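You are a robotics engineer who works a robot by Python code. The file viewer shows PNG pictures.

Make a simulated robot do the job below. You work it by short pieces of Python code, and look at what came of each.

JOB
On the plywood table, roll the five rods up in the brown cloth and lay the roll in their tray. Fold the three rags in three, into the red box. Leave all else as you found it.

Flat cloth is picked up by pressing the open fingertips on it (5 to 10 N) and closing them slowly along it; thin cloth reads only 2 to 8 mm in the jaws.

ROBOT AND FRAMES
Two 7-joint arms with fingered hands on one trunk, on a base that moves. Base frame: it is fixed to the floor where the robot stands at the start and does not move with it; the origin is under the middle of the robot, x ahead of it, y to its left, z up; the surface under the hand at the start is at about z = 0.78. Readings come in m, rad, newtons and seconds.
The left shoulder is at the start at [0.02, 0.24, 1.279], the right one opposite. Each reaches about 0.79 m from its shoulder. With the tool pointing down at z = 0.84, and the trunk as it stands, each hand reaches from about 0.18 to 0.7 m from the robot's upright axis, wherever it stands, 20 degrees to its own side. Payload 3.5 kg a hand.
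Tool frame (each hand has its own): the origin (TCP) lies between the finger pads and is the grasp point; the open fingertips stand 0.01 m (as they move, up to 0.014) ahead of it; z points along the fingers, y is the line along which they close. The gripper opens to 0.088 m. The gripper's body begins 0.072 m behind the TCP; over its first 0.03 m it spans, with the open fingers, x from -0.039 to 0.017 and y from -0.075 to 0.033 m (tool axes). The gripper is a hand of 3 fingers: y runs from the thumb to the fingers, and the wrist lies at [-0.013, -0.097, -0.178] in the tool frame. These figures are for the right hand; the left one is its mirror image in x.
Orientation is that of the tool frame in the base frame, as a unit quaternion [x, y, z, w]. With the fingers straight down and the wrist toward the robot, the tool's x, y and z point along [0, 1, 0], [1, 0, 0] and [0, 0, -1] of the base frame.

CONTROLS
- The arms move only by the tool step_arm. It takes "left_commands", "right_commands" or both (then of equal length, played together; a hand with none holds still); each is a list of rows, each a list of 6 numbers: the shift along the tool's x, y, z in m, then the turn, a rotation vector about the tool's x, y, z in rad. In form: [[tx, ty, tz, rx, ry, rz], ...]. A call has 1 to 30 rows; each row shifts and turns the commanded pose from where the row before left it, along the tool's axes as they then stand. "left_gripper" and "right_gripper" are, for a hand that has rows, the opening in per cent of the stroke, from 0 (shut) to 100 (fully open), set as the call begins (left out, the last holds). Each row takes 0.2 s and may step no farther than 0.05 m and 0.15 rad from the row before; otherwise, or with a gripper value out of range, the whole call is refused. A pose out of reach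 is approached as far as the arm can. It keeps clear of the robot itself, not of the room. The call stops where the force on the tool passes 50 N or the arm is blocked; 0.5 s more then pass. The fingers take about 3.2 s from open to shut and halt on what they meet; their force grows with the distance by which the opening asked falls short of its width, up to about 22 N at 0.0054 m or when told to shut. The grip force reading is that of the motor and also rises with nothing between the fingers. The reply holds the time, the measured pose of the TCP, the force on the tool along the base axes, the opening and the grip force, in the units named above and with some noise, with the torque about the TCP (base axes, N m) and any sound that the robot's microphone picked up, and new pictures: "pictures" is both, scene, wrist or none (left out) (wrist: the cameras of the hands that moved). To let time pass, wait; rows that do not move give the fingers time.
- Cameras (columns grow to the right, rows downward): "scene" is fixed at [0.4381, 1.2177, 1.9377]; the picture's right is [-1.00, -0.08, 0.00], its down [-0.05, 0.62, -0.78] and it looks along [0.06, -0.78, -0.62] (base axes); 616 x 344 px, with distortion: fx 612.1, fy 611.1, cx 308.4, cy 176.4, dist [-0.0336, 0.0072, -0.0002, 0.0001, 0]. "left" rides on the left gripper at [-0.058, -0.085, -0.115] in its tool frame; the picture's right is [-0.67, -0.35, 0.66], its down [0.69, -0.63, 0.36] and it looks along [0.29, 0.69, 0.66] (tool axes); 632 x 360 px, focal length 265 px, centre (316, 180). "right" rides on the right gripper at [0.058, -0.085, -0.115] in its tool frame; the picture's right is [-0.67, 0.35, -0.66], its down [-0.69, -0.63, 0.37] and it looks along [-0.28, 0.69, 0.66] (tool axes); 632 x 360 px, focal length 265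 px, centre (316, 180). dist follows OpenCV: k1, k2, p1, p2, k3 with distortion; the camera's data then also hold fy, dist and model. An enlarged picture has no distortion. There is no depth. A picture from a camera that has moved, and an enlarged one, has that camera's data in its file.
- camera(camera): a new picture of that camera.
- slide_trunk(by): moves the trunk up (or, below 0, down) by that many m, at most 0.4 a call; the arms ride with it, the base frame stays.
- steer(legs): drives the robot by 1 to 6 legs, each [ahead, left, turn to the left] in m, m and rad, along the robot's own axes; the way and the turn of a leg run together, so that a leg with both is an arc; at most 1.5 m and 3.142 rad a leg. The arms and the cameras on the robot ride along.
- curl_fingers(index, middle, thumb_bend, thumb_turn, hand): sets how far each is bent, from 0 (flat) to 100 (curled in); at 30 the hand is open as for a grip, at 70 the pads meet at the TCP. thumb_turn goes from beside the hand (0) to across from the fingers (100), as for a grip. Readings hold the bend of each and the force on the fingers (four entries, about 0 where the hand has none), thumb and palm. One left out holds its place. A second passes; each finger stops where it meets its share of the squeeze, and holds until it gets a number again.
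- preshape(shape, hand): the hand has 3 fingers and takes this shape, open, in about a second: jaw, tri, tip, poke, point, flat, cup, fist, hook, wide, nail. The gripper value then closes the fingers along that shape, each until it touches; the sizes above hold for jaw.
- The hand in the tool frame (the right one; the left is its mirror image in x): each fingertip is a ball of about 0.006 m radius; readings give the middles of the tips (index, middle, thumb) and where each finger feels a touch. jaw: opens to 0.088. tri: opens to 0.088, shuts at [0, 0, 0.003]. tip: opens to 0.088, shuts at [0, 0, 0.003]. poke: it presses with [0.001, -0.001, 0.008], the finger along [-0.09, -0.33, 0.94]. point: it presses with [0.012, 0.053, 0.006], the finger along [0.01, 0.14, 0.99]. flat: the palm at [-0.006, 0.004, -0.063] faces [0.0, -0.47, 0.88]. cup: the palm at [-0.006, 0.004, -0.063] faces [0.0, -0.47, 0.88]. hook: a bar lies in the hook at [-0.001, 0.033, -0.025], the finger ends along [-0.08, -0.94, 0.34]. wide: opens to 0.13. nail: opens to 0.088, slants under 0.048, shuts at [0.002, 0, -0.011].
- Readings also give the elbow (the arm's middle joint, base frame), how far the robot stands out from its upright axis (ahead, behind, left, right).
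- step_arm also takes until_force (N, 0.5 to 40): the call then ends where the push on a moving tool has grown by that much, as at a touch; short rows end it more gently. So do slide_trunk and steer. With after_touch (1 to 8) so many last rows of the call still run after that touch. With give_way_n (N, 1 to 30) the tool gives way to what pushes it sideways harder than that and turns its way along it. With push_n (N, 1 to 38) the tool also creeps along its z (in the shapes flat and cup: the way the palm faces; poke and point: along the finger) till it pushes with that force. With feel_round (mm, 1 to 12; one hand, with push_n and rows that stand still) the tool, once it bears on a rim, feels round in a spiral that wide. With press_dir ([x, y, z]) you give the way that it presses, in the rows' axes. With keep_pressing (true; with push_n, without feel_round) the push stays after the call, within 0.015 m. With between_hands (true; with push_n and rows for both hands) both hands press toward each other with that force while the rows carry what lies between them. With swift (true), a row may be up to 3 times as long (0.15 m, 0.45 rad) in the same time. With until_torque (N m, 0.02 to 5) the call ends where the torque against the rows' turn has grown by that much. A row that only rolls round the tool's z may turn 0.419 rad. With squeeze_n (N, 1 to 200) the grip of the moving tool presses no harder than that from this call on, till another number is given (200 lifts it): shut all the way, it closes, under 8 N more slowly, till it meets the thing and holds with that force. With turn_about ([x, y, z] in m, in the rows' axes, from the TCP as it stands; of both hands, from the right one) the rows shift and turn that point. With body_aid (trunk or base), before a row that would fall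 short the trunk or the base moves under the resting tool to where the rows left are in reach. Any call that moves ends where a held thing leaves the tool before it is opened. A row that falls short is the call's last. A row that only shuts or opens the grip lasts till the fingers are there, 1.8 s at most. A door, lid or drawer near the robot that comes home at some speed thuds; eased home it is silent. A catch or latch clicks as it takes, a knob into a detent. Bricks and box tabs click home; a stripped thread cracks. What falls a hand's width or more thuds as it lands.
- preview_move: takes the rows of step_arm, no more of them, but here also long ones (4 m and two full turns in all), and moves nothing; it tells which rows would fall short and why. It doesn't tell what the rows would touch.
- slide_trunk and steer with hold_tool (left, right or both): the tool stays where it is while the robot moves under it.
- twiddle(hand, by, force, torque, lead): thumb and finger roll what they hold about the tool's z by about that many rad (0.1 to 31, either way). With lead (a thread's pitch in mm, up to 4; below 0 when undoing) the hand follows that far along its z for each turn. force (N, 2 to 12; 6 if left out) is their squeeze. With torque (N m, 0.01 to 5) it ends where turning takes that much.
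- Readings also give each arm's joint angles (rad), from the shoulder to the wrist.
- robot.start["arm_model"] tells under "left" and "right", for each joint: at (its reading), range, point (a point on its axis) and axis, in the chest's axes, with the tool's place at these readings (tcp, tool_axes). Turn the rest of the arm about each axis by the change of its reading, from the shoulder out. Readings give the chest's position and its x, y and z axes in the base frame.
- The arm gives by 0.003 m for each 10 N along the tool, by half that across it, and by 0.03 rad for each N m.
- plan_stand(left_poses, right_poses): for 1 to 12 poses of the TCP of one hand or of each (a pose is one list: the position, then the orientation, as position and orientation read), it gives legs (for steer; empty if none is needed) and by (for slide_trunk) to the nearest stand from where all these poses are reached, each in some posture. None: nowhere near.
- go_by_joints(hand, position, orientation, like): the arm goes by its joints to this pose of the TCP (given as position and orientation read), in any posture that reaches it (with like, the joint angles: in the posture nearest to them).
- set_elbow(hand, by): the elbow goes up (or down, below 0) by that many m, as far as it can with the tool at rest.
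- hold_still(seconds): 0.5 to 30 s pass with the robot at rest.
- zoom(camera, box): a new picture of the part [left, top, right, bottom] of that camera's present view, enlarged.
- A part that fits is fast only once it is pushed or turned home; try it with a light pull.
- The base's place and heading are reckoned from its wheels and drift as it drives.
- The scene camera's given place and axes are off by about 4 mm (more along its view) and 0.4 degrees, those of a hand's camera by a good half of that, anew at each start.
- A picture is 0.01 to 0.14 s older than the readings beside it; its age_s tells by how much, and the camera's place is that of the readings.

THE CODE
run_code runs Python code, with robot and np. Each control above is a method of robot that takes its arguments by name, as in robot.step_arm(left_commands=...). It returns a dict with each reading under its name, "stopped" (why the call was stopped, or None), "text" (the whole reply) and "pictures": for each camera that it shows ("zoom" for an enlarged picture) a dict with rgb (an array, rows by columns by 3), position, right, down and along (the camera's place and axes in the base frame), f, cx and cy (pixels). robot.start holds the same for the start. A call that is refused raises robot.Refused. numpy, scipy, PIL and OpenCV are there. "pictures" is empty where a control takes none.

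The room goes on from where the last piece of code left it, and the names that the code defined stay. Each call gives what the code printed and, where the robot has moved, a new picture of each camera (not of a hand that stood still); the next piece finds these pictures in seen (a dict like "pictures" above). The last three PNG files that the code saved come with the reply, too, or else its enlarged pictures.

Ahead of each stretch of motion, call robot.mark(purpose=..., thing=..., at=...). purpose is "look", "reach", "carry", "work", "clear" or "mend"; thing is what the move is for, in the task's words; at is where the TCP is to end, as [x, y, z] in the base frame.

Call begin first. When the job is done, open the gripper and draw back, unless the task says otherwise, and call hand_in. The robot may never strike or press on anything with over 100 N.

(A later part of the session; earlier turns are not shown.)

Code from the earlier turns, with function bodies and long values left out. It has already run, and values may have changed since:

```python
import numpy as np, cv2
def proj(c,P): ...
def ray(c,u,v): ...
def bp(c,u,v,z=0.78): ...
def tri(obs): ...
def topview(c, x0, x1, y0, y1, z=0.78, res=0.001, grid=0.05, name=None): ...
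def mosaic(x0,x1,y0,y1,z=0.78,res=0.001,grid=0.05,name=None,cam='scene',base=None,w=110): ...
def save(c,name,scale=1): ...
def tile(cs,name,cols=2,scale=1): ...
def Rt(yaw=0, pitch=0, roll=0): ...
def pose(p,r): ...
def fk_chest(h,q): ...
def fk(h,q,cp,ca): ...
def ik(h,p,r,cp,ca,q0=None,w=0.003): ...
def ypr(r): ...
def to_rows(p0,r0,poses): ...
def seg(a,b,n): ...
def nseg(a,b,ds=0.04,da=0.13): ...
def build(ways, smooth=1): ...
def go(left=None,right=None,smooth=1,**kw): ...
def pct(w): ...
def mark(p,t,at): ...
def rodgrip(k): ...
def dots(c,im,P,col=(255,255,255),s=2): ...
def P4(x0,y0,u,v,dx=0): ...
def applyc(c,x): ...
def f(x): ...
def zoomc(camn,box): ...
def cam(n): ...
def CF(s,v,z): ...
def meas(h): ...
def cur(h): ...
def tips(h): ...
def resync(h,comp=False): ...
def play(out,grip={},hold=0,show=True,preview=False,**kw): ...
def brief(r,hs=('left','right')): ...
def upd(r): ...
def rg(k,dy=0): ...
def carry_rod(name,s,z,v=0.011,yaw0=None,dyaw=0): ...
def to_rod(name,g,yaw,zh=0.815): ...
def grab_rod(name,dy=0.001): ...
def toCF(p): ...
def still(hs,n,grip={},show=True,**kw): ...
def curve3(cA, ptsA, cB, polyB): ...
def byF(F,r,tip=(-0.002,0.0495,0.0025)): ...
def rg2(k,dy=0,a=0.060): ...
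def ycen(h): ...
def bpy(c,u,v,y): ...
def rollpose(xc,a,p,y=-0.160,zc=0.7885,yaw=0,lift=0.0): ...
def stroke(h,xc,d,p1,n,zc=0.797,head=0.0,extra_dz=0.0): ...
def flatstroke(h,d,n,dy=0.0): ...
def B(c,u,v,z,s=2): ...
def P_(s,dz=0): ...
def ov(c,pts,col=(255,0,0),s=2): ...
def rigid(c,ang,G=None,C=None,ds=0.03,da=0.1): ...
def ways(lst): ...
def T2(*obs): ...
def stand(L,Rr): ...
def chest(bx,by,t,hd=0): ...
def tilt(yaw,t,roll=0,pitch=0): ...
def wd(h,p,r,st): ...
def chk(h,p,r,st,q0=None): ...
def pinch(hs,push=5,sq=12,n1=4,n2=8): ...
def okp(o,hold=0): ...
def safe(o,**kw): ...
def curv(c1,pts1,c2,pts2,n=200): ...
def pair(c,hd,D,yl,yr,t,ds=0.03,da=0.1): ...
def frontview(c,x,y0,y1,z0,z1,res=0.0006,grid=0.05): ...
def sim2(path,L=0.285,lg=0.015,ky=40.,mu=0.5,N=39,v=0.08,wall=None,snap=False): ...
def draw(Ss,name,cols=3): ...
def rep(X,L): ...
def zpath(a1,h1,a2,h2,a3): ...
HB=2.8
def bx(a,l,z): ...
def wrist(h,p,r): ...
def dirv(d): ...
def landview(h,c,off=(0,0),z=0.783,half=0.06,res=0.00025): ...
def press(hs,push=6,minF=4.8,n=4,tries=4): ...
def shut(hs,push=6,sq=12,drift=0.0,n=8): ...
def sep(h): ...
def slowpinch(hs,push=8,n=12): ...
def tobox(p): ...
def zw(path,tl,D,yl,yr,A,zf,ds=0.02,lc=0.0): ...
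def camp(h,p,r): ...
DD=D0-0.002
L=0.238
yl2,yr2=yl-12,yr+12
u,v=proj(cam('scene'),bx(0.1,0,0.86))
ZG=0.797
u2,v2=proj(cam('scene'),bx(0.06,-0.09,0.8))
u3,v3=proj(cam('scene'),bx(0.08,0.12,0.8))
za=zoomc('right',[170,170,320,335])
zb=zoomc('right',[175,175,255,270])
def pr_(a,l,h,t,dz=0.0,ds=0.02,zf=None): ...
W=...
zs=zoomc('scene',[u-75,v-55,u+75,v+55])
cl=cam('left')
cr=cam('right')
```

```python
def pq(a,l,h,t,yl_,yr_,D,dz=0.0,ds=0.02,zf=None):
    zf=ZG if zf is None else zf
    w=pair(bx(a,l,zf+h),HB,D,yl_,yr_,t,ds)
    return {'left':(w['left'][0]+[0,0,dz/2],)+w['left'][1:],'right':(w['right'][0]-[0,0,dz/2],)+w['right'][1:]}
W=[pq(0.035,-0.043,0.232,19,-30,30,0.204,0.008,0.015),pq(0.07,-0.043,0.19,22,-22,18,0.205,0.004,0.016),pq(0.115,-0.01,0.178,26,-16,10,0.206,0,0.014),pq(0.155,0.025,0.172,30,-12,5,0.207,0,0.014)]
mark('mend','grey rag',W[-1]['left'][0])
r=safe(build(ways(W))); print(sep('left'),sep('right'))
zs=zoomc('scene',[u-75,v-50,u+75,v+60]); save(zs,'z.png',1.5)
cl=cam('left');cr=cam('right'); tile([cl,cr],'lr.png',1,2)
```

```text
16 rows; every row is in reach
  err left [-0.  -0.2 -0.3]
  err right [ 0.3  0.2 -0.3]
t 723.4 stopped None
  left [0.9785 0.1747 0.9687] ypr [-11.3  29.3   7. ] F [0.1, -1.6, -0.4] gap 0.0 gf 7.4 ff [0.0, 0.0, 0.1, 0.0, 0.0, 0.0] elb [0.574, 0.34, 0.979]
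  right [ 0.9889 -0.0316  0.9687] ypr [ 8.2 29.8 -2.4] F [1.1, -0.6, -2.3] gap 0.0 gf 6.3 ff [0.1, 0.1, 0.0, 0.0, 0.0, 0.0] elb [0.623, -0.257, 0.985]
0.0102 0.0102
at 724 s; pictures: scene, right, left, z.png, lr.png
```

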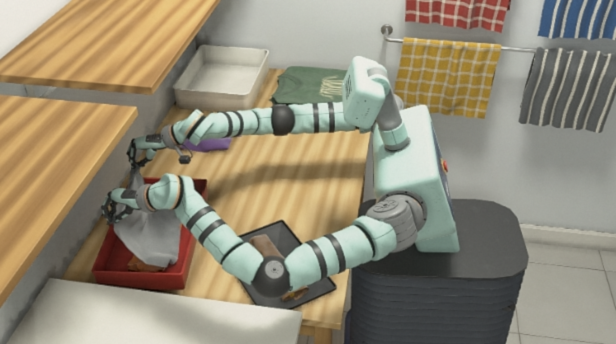

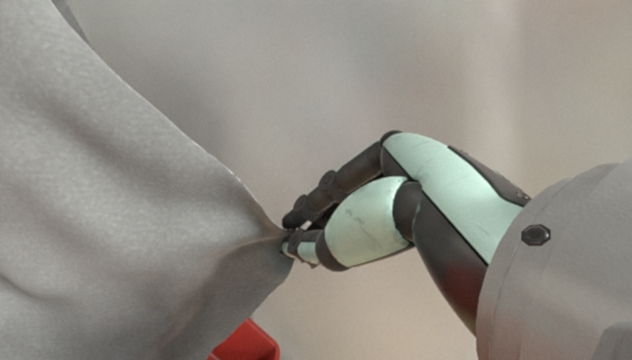

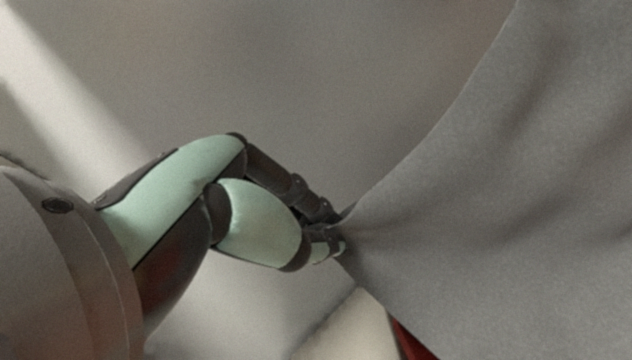

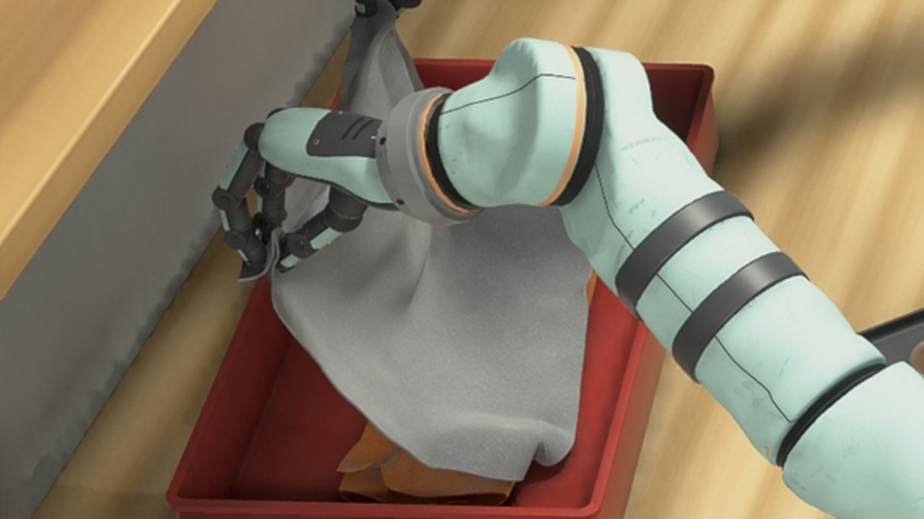

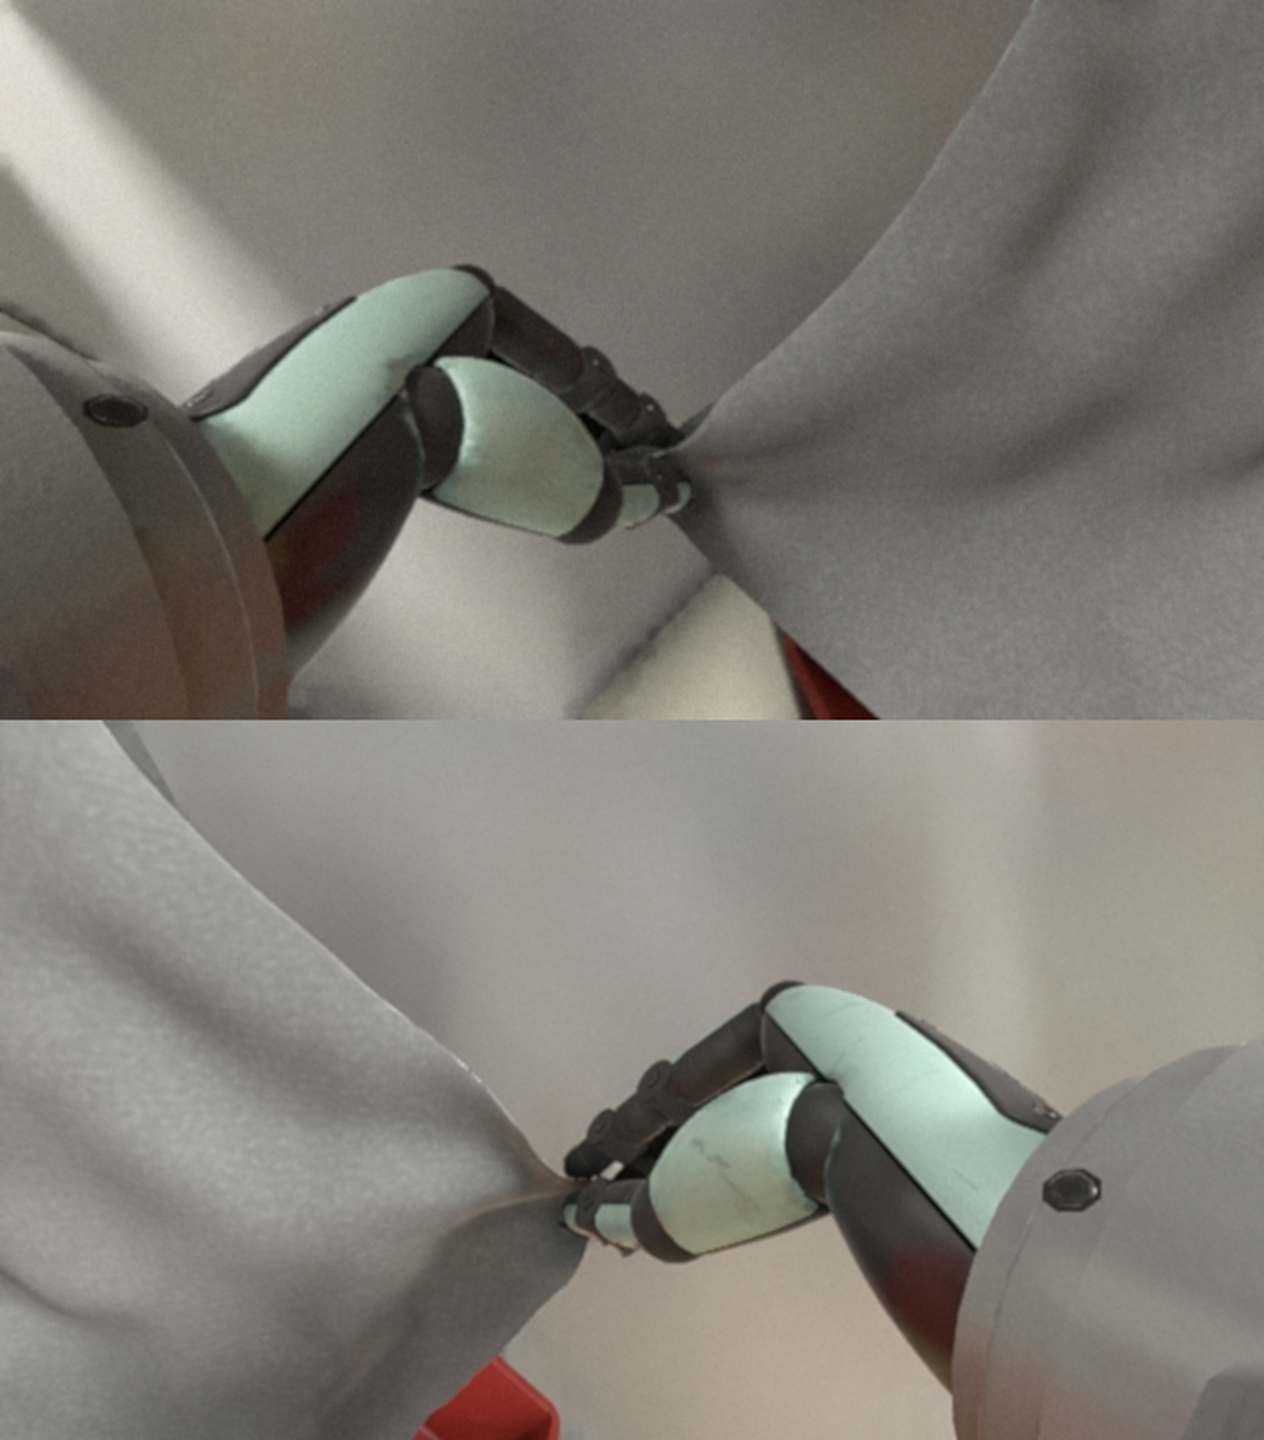

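```python
W=[pq(0.125,0.02,0.165,8,-20,14,0.207,0,0.012)]
mark('mend','grey rag',W[-1]['left'][0])
r=safe(build(ways(W))); print(sep('left'),sep('right'))
zs=zoomc('scene',[u-75,v-50,u+75,v+60]); save(zs,'z.png',1.5)
cl=cam('left');cr=cam('right'); tile([cl,cr],'lr.png',1,2)
```

```text
5 rows; every row is in reach
  err left [ 0.4 -0.4 -0. ]
  err right [ 1.2  1.8 -0.8]
t 725.3 stopped None
  left [0.9492 0.1681 0.962 ] ypr [-17.6   7.4   2.8] F [0.0, 0.8, -0.4] gap 0.0 gf 7.1 ff [0.0, 0.0, 0.1, 0.1, 0.1, 0.0] elb [0.59, 0.311, 1.013]
  right [ 0.9601 -0.0365  0.9612] ypr [16.9  7.9 -1.7] F [0.9, -0.8, -0.4] gap 0.0 gf 6.7 ff [0.0, 0.0, 0.0, 0.0, 0.0, 0.0] elb [0.618, -0.23, 1.025]
0.0102 0.0102
at 726 s; pictures: scene, right, left, z.png, lr.png
```

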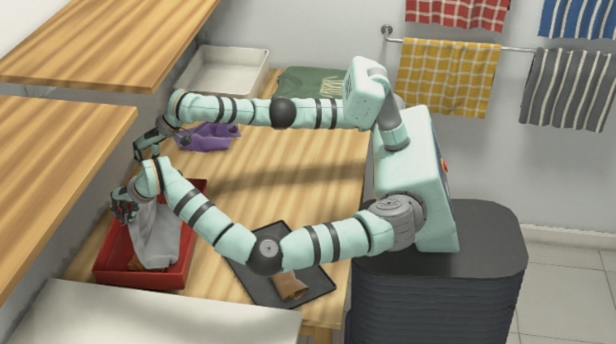

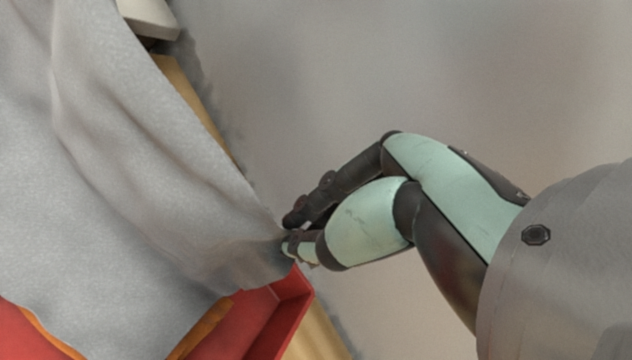

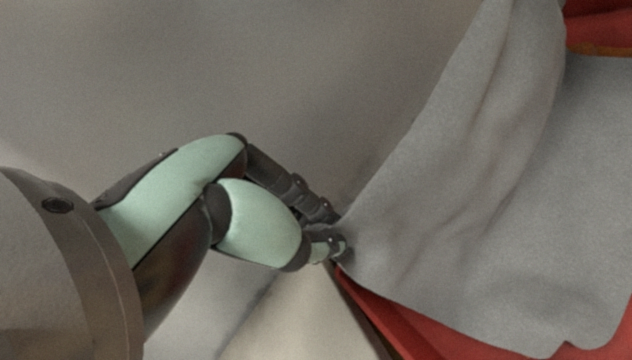

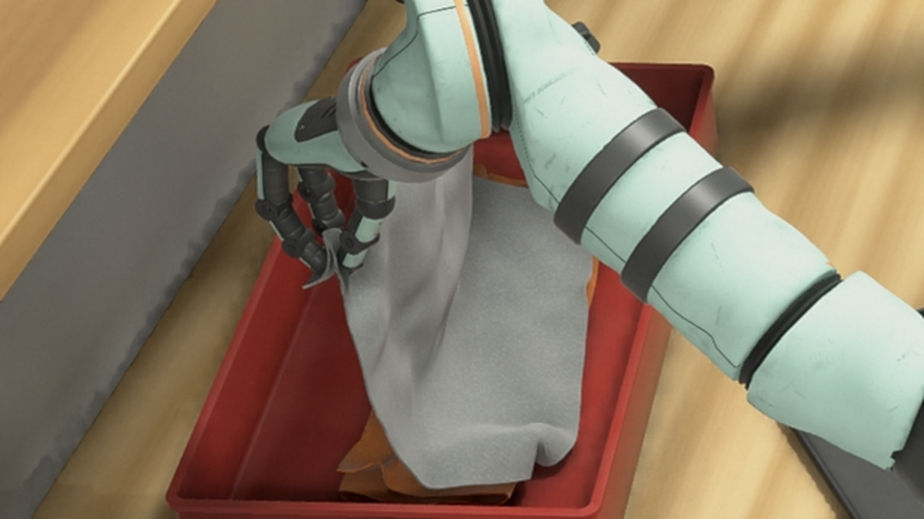

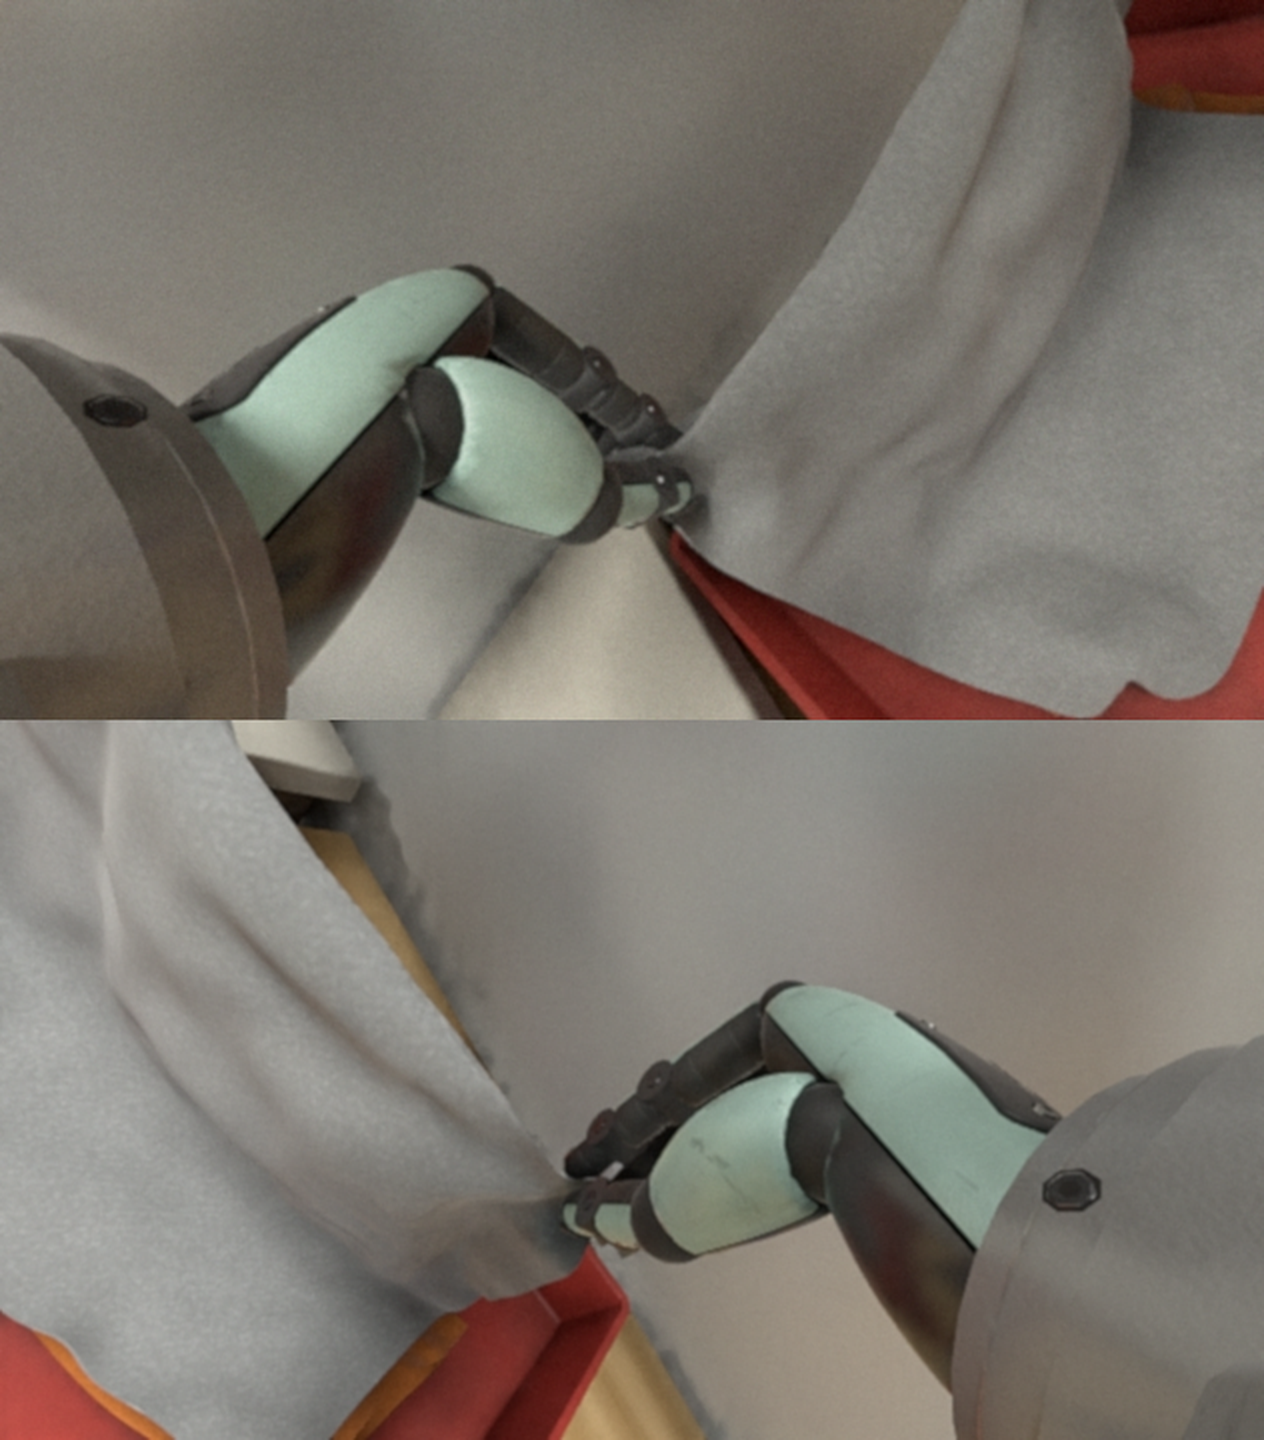

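```python
def p2(aL,aR,l,h,t,yl_,yr_,D,ds=0.014,zf=None):
    zf=ZG if zf is None else zf
    hd=HB-np.degrees(np.arcsin((aL-aR)/D))
    return pair(bx((aL+aR)/2,l,zf+h),hd,D,yl_,yr_,t,ds)
W=[p2(0.160,0.148,0.012,0.165,22,-18,14,0.207),p2(0.180,0.160,-0.008,0.162,30,-16,14,0.207)]
mark('mend','grey rag',W[-1]['left'][0])
r=safe(build(ways(W))); print(sep('left'),sep('right'))
zs=zoomc('scene',[u-75,v-50,u+75,v+60]); save(zs,'z.png',1.5)
```

```text
6 rows; every row is in reach
  err left [ 0.2 -0.3  0.1]
  err right [-0.8 -1.5  0.4]
t 727.3 stopped None
  left [1.0053 0.1424 0.9591] ypr [-21.4  28.4   9.3] F [0.5, -0.4, 0.6] gap 0.0 gf 7.1 ff [0.0, 0.1, 0.0, 0.1, 0.1, 0.0] elb [0.592, 0.308, 0.98]
  right [ 0.9944 -0.0656  0.9594] ypr [13.3 28.9 -7.8] F [0.7, -0.3, 0.2] gap 0.0 gf 7.0 ff [0.0, 0.0, 0.0, 0.0, 0.0, 0.0] elb [0.625, -0.284, 0.98]
0.0102 0.0102
at 727 s; pictures: scene, right, left, z.png
```

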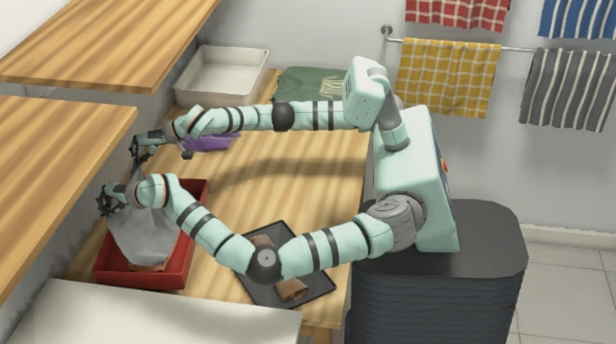

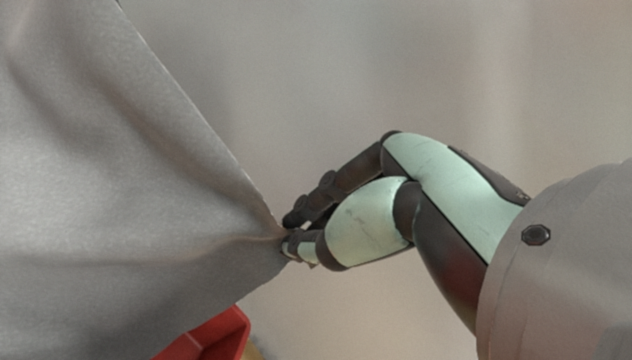

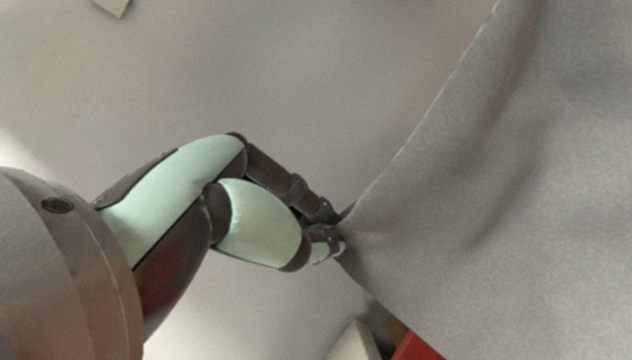

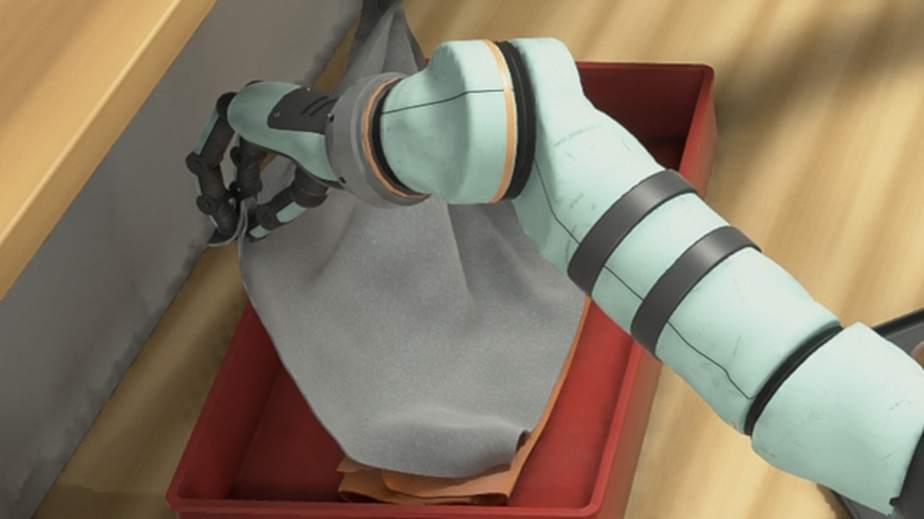

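```python
u3,v3=proj(cam('scene'),bx(0.07,0.10,0.8)); z3=zoomc('scene',[u3-22,v3-13,u3+22,v3+13]); save(z3,'z.png',1.5)
for q in [(530,432),(510,462),(460,477),(585,295)]: print(q,tobox(bp(zs,q[0]/1.5,q[1]/1.5,0.80)))
```

```text
(530, 432) [0.053 0.093 0.8  ]
(510, 462) [0.059 0.115 0.8  ]
(460, 477) [0.083 0.127 0.8  ]
(585, 295) [ 0.044 -0.018  0.8  ]
at 727 s; pictures: z.png
```

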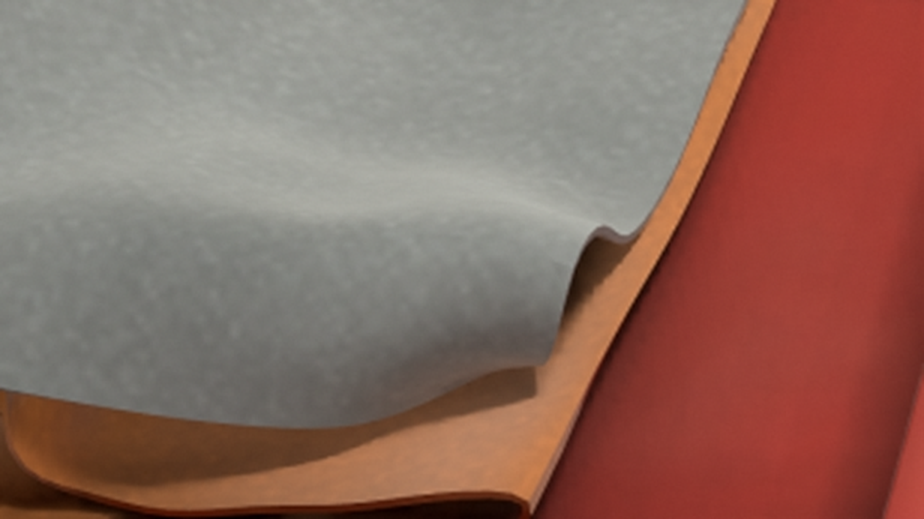

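```python
W=[p2(0.157,0.155,-0.005,0.151,29,-14,10,0.207,0.017),p2(0.024,0.026,-0.003,0.069,24,-10,3,0.208,0.017),p2(0.085,0.087,-0.003,0.04,25,-8,1,0.209,0.016),p2(0.106,0.108,-0.003,0.02,24,-8,1,0.209,0.012)]
mark('work','grey rag',W[-1]['left'][0])
r=safe(build(ways(W))); print(sep('left'),sep('right'))
zs=zoomc('scene',[u-75,v-50,u+75,v+60]); save(zs,'z.png',1.5)
cl=cam('left');cr=cam('right'); tile([cl,cr],'lr.png',1,2)
```

```text
20 rows; every row is in reach
  err left [ 0.1 -0.2 -0.4]
  err right [-1.8 -2.  -0.2]
t 731.9 stopped None
  left [0.931  0.1454 0.8166] ypr [-5.7 23.7  3.3] F [1.2, -0.9, -1.9] gap 0.0 gf 6.9 ff [0.0, 0.0, 0.0, 0.0, 0.0, 0.1] elb [0.553, 0.35, 0.905]
  right [ 0.9413 -0.0651  0.8168] ypr [ 4.4 23.9 -0.5] F [0.1, -0.4, 0.7] gap 0.0 gf 7.1 ff [0.0, 0.0, 0.1, 0.2, 0.0, 0.0] elb [0.606, -0.313, 0.887]
0.0102 0.0102
at 732 s; pictures: scene, right, left, z.png, lr.png
```

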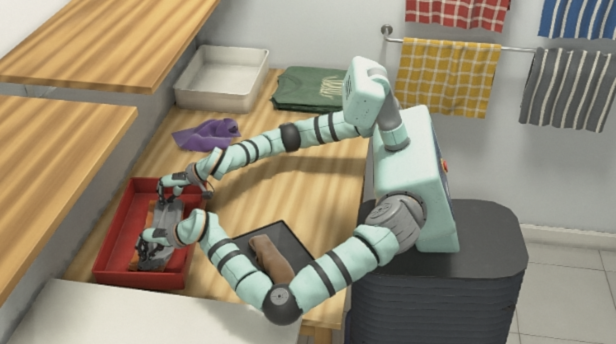

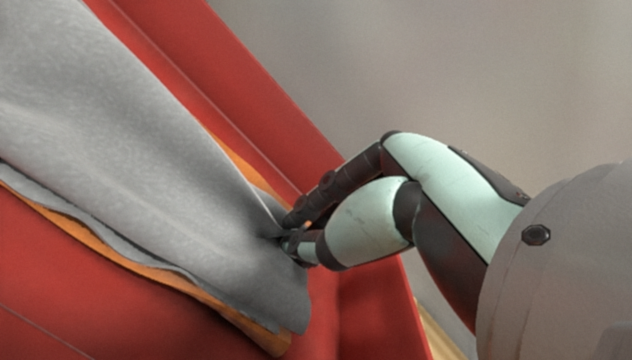

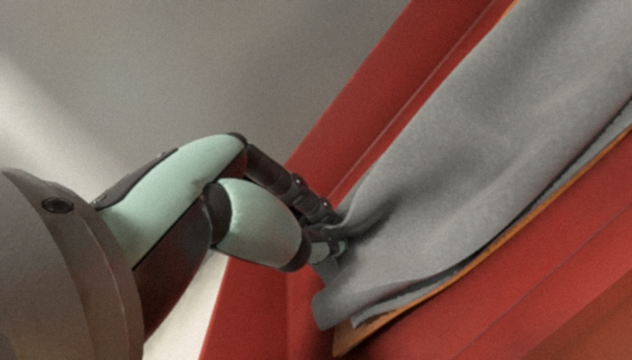

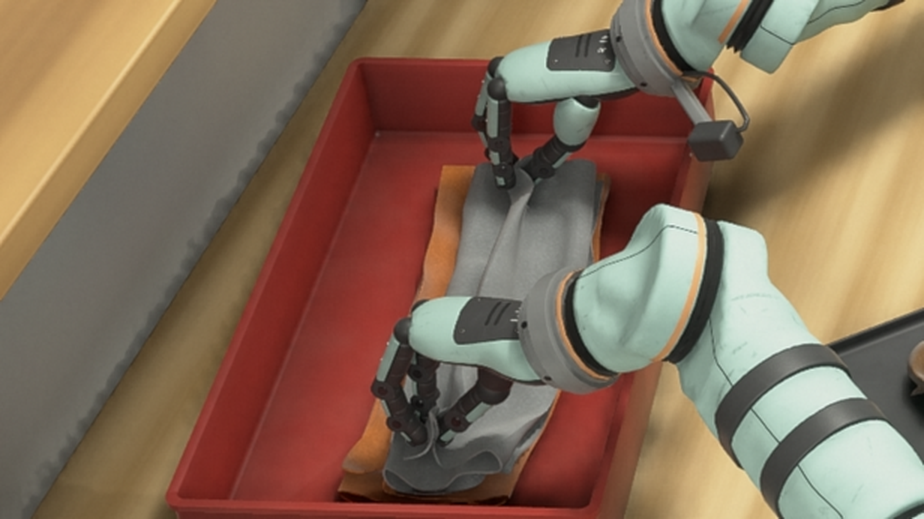

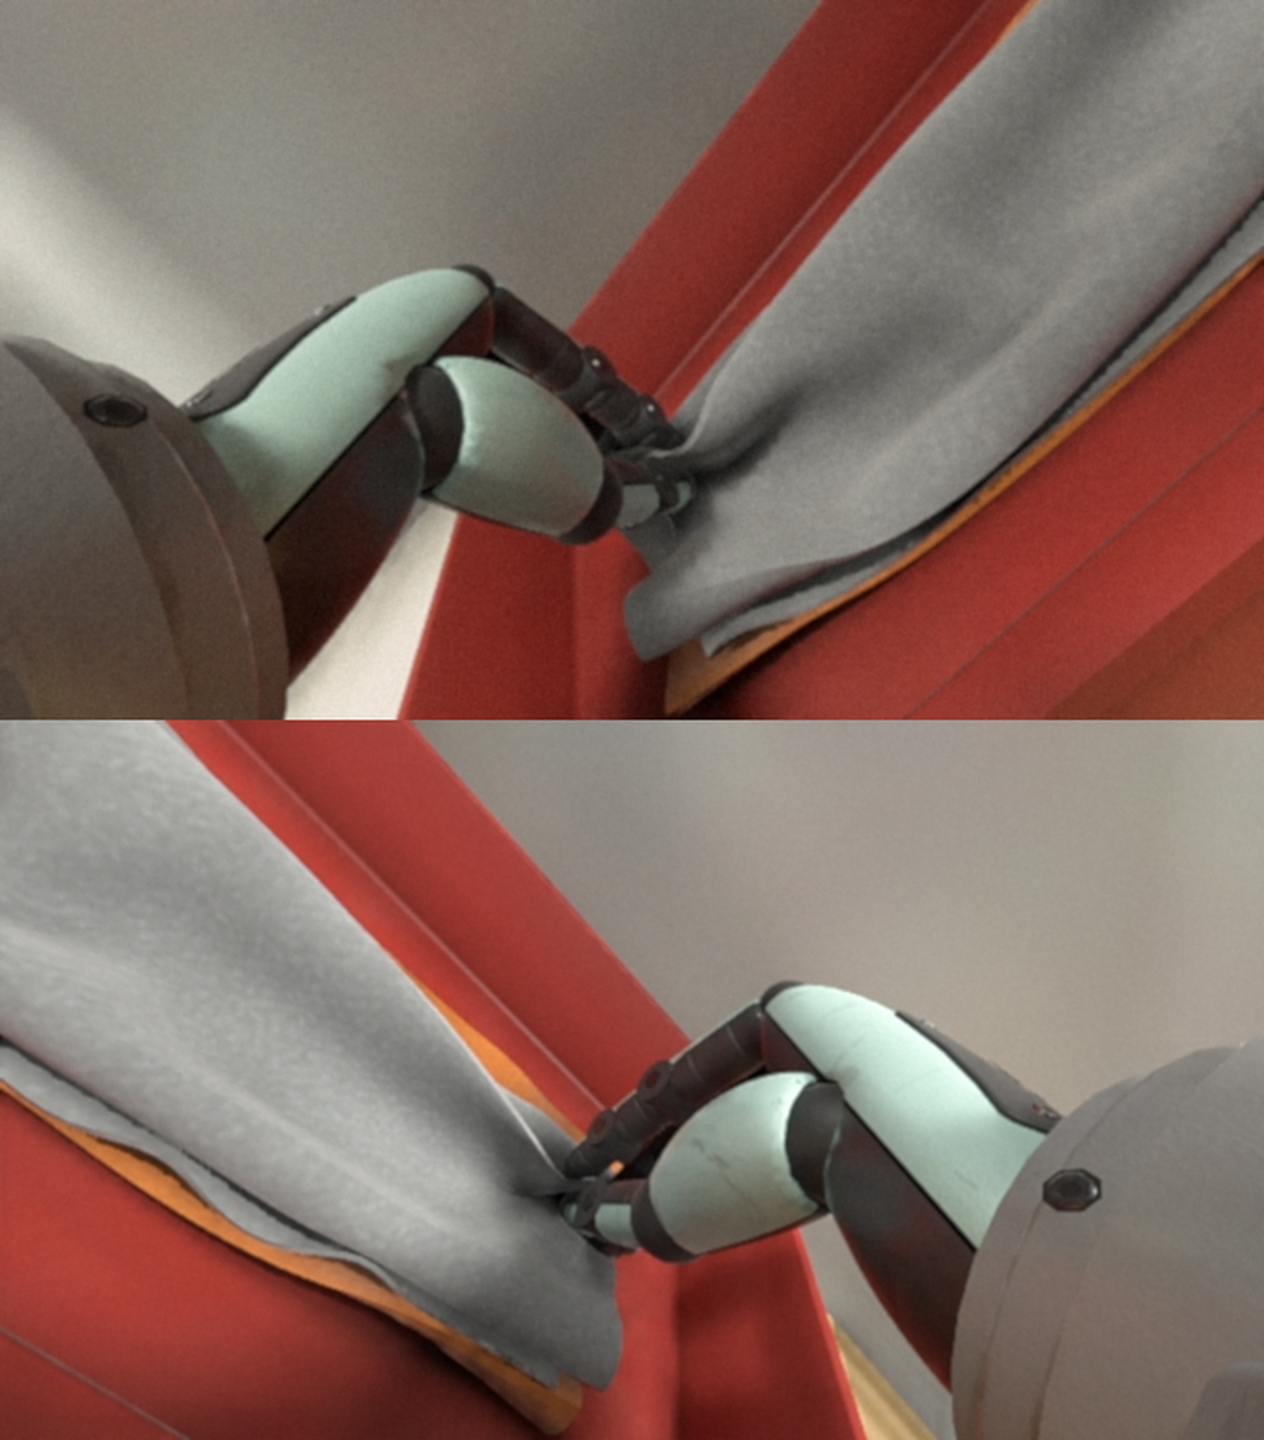

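```python
u2,v2=proj(cam('scene'),bx(0.11,-0.065,0.81)); u3,v3=proj(cam('scene'),bx(0.10,0.11,0.81))
tile([zoomc('scene',[u2-30,v2-17,u2+30,v2+17]),zoomc('scene',[u3-27,v3-15,u3+27,v3+15])],'z.png',1,1.5)
```

```text
at 732 s; pictures: z.png
```

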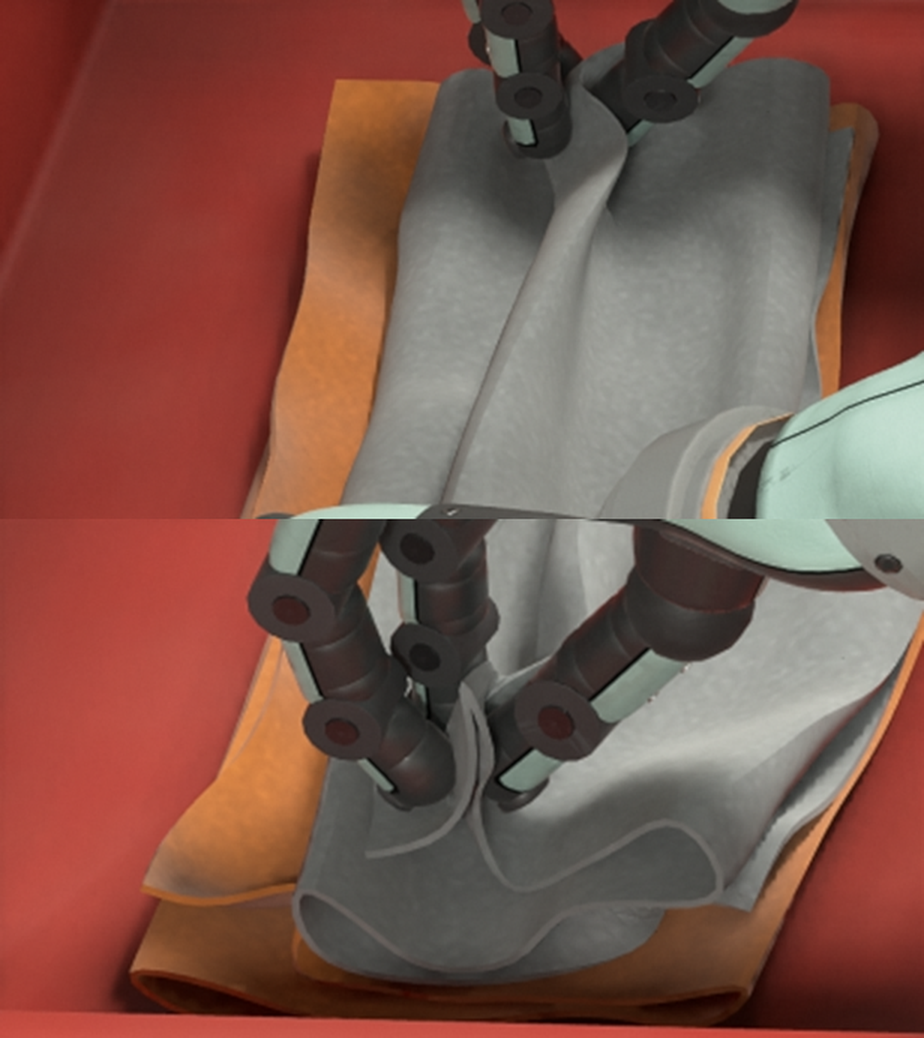

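```python
W=[p2(0.104,0.106,-0.003,0.038,28,-8,1,0.210,0.009),p2(0.118,0.120,-0.003,0.043,32,-8,1,0.211,0.008)]
mark('work','grey rag',W[-1]['left'][0])
r=safe(build(ways(W))); print(sep('left'),sep('right'))
u2,v2=proj(cam('scene'),bx(0.11,-0.065,0.82)); u3,v3=proj(cam('scene'),bx(0.10,0.11,0.82))
tile([zoomc('scene',[u2-30,v2-17,u2+30,v2+17]),zoomc('scene',[u3-27,v3-15,u3+27,v3+15])],'z.png',1,1.5)
```

```text
5 rows; every row is in reach
  err left [-0.5 -0.4  0.2]
  err right [0.7 0.6 0.7]
t 733.4 stopped None
  left [0.9424 0.1467 0.8402] ypr [-6.5 31.5  5. ] F [-1.4, 0.0, -0.2] gap 0.0 gf 7.0 ff [0.0, 0.0, 0.0, 0.0, 0.0, 0.0] elb [0.55, 0.351, 0.901]
  right [ 0.9559 -0.0629  0.8407] ypr [ 4.6 32.  -0.8] F [0.0, -1.4, -0.9] gap 0.0 gf 6.9 ff [0.0, 0.1, 0.0, 0.1, 0.0, 0.1] elb [0.607, -0.315, 0.893]
0.0102 0.0102
at 733 s; pictures: scene, right, left, z.png
```

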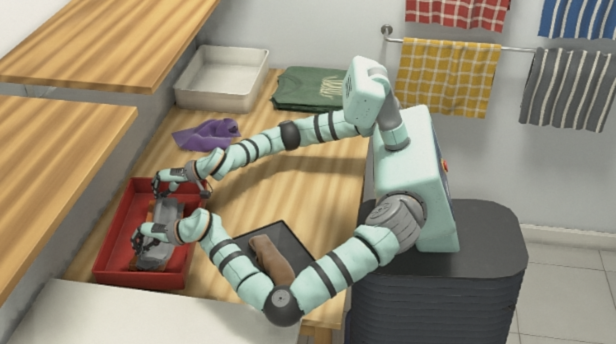

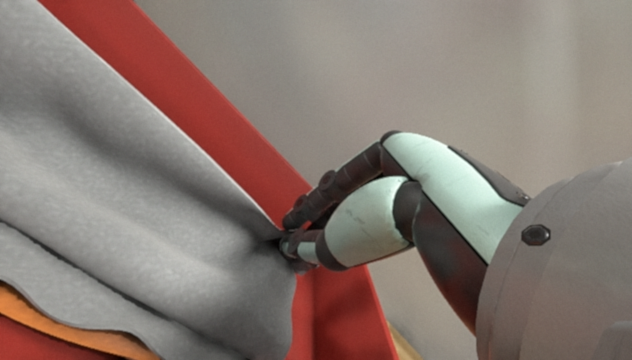

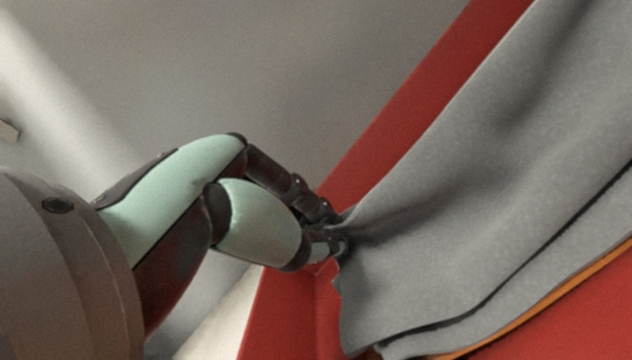

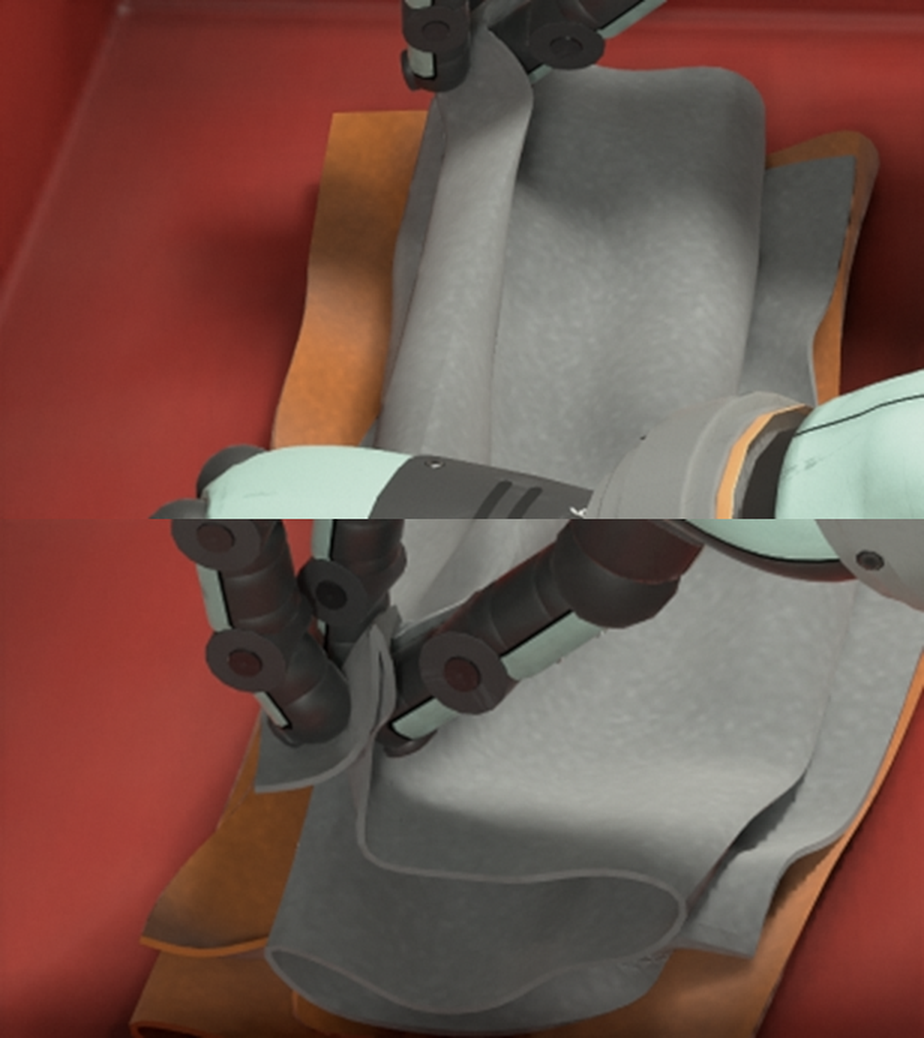

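```python
W=[p2(0.096,0.098,-0.003,0.040,29,-8,1,0.211,0.009),p2(0.098,0.100,-0.003,0.021,24,-8,1,0.211,0.008)]
mark('work','grey rag',W[-1]['left'][0])
r=safe(build(ways(W))); print(sep('left'),sep('right'))
u2,v2=proj(cam('scene'),bx(0.11,-0.065,0.82)); u3,v3=proj(cam('scene'),bx(0.10,0.11,0.81))
tile([zoomc('scene',[u2-30,v2-17,u2+30,v2+17]),zoomc('scene',[u3-27,v3-15,u3+27,v3+15])],'z.png',1,1.5)
```

```text
6 rows; every row is in reach
  err left [-0.4 -0.3 -0.2]
  err right [ 0.6 -0.1 -0.3]
t 735.1 stopped None
  left [0.9225 0.1459 0.8178] ypr [-5.6 23.5  3.5] F [-0.1, 0.4, 1.7] gap 0.0 gf 6.7 ff [0.1, 0.0, 0.0, 0.1, 0.0, 0.0] elb [0.549, 0.355, 0.906]
  right [ 0.9358 -0.0646  0.8177] ypr [ 4.5 23.9 -0.5] F [1.6, -0.6, 1.0] gap 0.0 gf 7.2 ff [0.0, 0.0, 0.0, 0.1, 0.1, 0.0] elb [0.605, -0.315, 0.885]
0.0102 0.0102
at 735 s; pictures: scene, right, left, z.png
```

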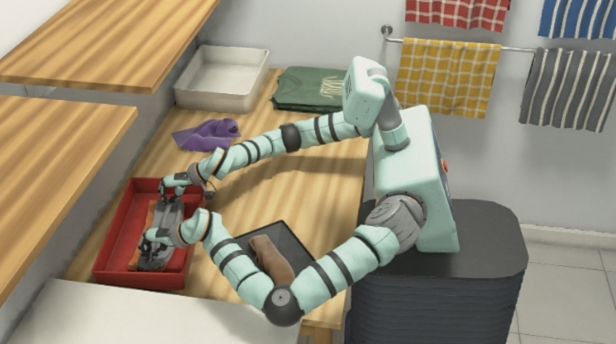

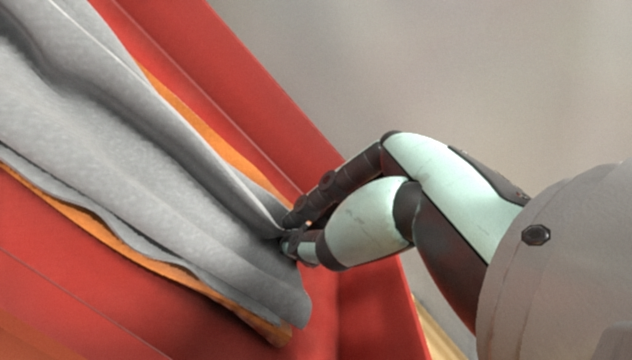

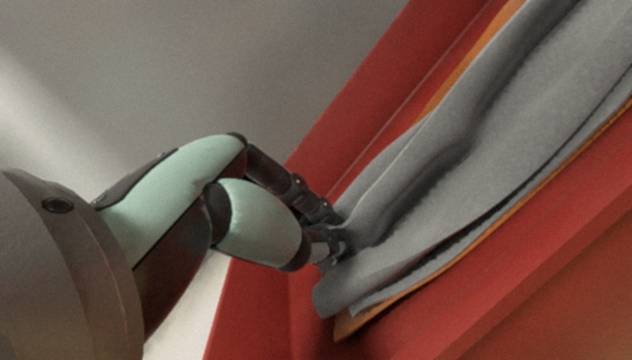

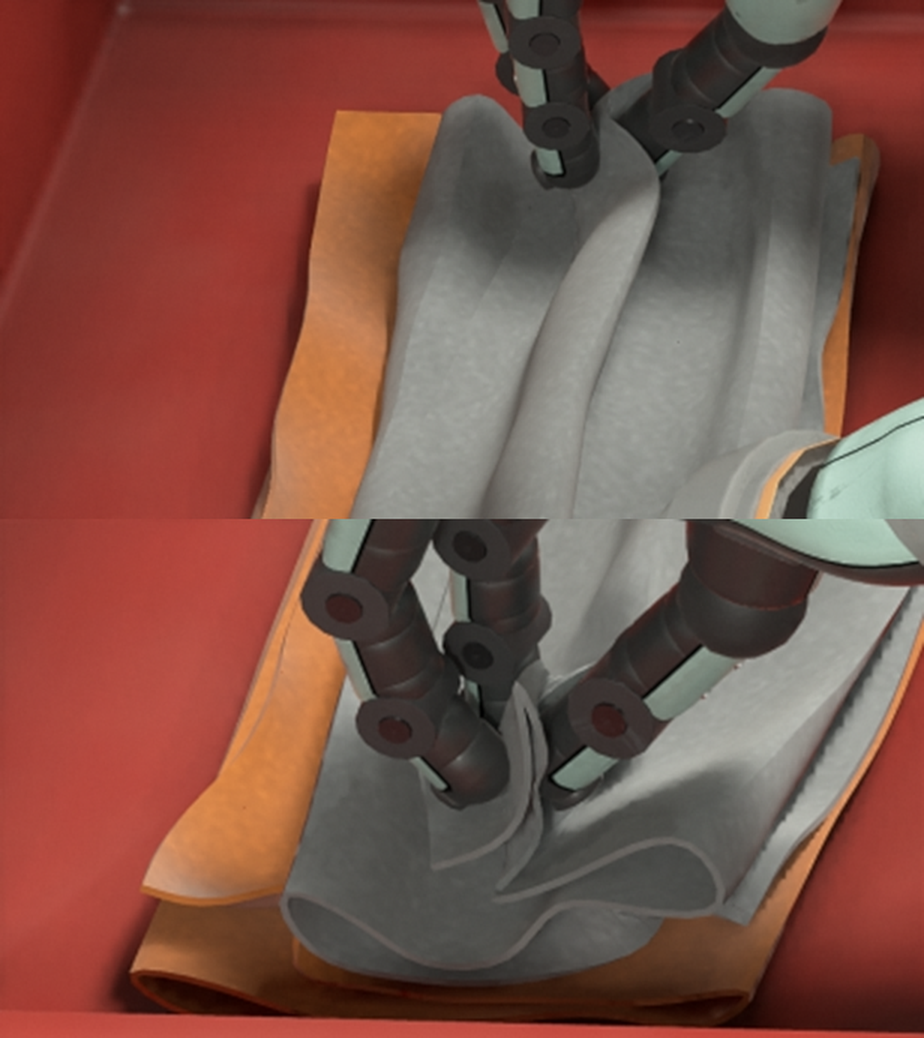

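```python
W=[p2(0.104,0.106,-0.003,0.039,29,-8,1,0.211,0.01),p2(0.122,0.124,-0.003,0.041,33,-8,1,0.212,0.009),p2(0.122,0.124,-0.003,0.028,33,-8,1,0.212,0.007),p2(0.112,0.114,-0.003,0.020,28,-8,1,0.212,0.006)]
for w in W[-2:]:
    p,r_=w['right'][:2]; print([tobox(p+r_.apply(q)) for q in ([0,-0.075,-0.072],[0,-0.075,-0.102],[0.058,-0.085,-0.115],[-0.013,-0.097,-0.178])])
```

```text
[array([ 0.022, -0.111,  0.845]), array([ 0.006, -0.111,  0.87 ]), array([-0.011, -0.054,  0.875]), array([-0.054, -0.125,  0.922])]
[array([ 0.014, -0.111,  0.845]), array([-0.   , -0.111,  0.872]), array([-0.016, -0.054,  0.878]), array([-0.055, -0.125,  0.929])]
at 735 s; pictures: none, as the robot has not moved
```

```python
mark('work','grey rag',W[-1]['left'][0])
r=safe(build(ways(W))); print(sep('left'),sep('right'))
u2,v2=proj(cam('scene'),bx(0.11,-0.065,0.82)); u3,v3=proj(cam('scene'),bx(0.10,0.11,0.81))
tile([zoomc('scene',[u2-30,v2-17,u2+30,v2+17]),zoomc('scene',[u3-27,v3-15,u3+27,v3+15])],'z.png',1,1.5)
```

```text
10 rows; every row is in reach
  err left [-0.6  0.3 -0.4]
  err right [0.4 0.4 0.3]
t 737.5 stopped None
  left [0.9362 0.1476 0.8166] ypr [-5.9 27.5  4. ] F [0.7, -0.9, -0.1] gap 0.0 gf 7.3 ff [0.1, 0.0, 0.1, 0.0, 0.1, 0.0] elb [0.549, 0.351, 0.897]
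  right [ 0.9496 -0.0639  0.8173] ypr [ 4.4 27.8 -0.5] F [0.0, -0.2, -0.8] gap 0.0 gf 7.2 ff [0.0, 0.0, 0.0, 0.0, 0.0, 0.1] elb [0.605, -0.314, 0.885]
0.0102 0.0102
at 737 s; pictures: scene, right, left, z.png
```

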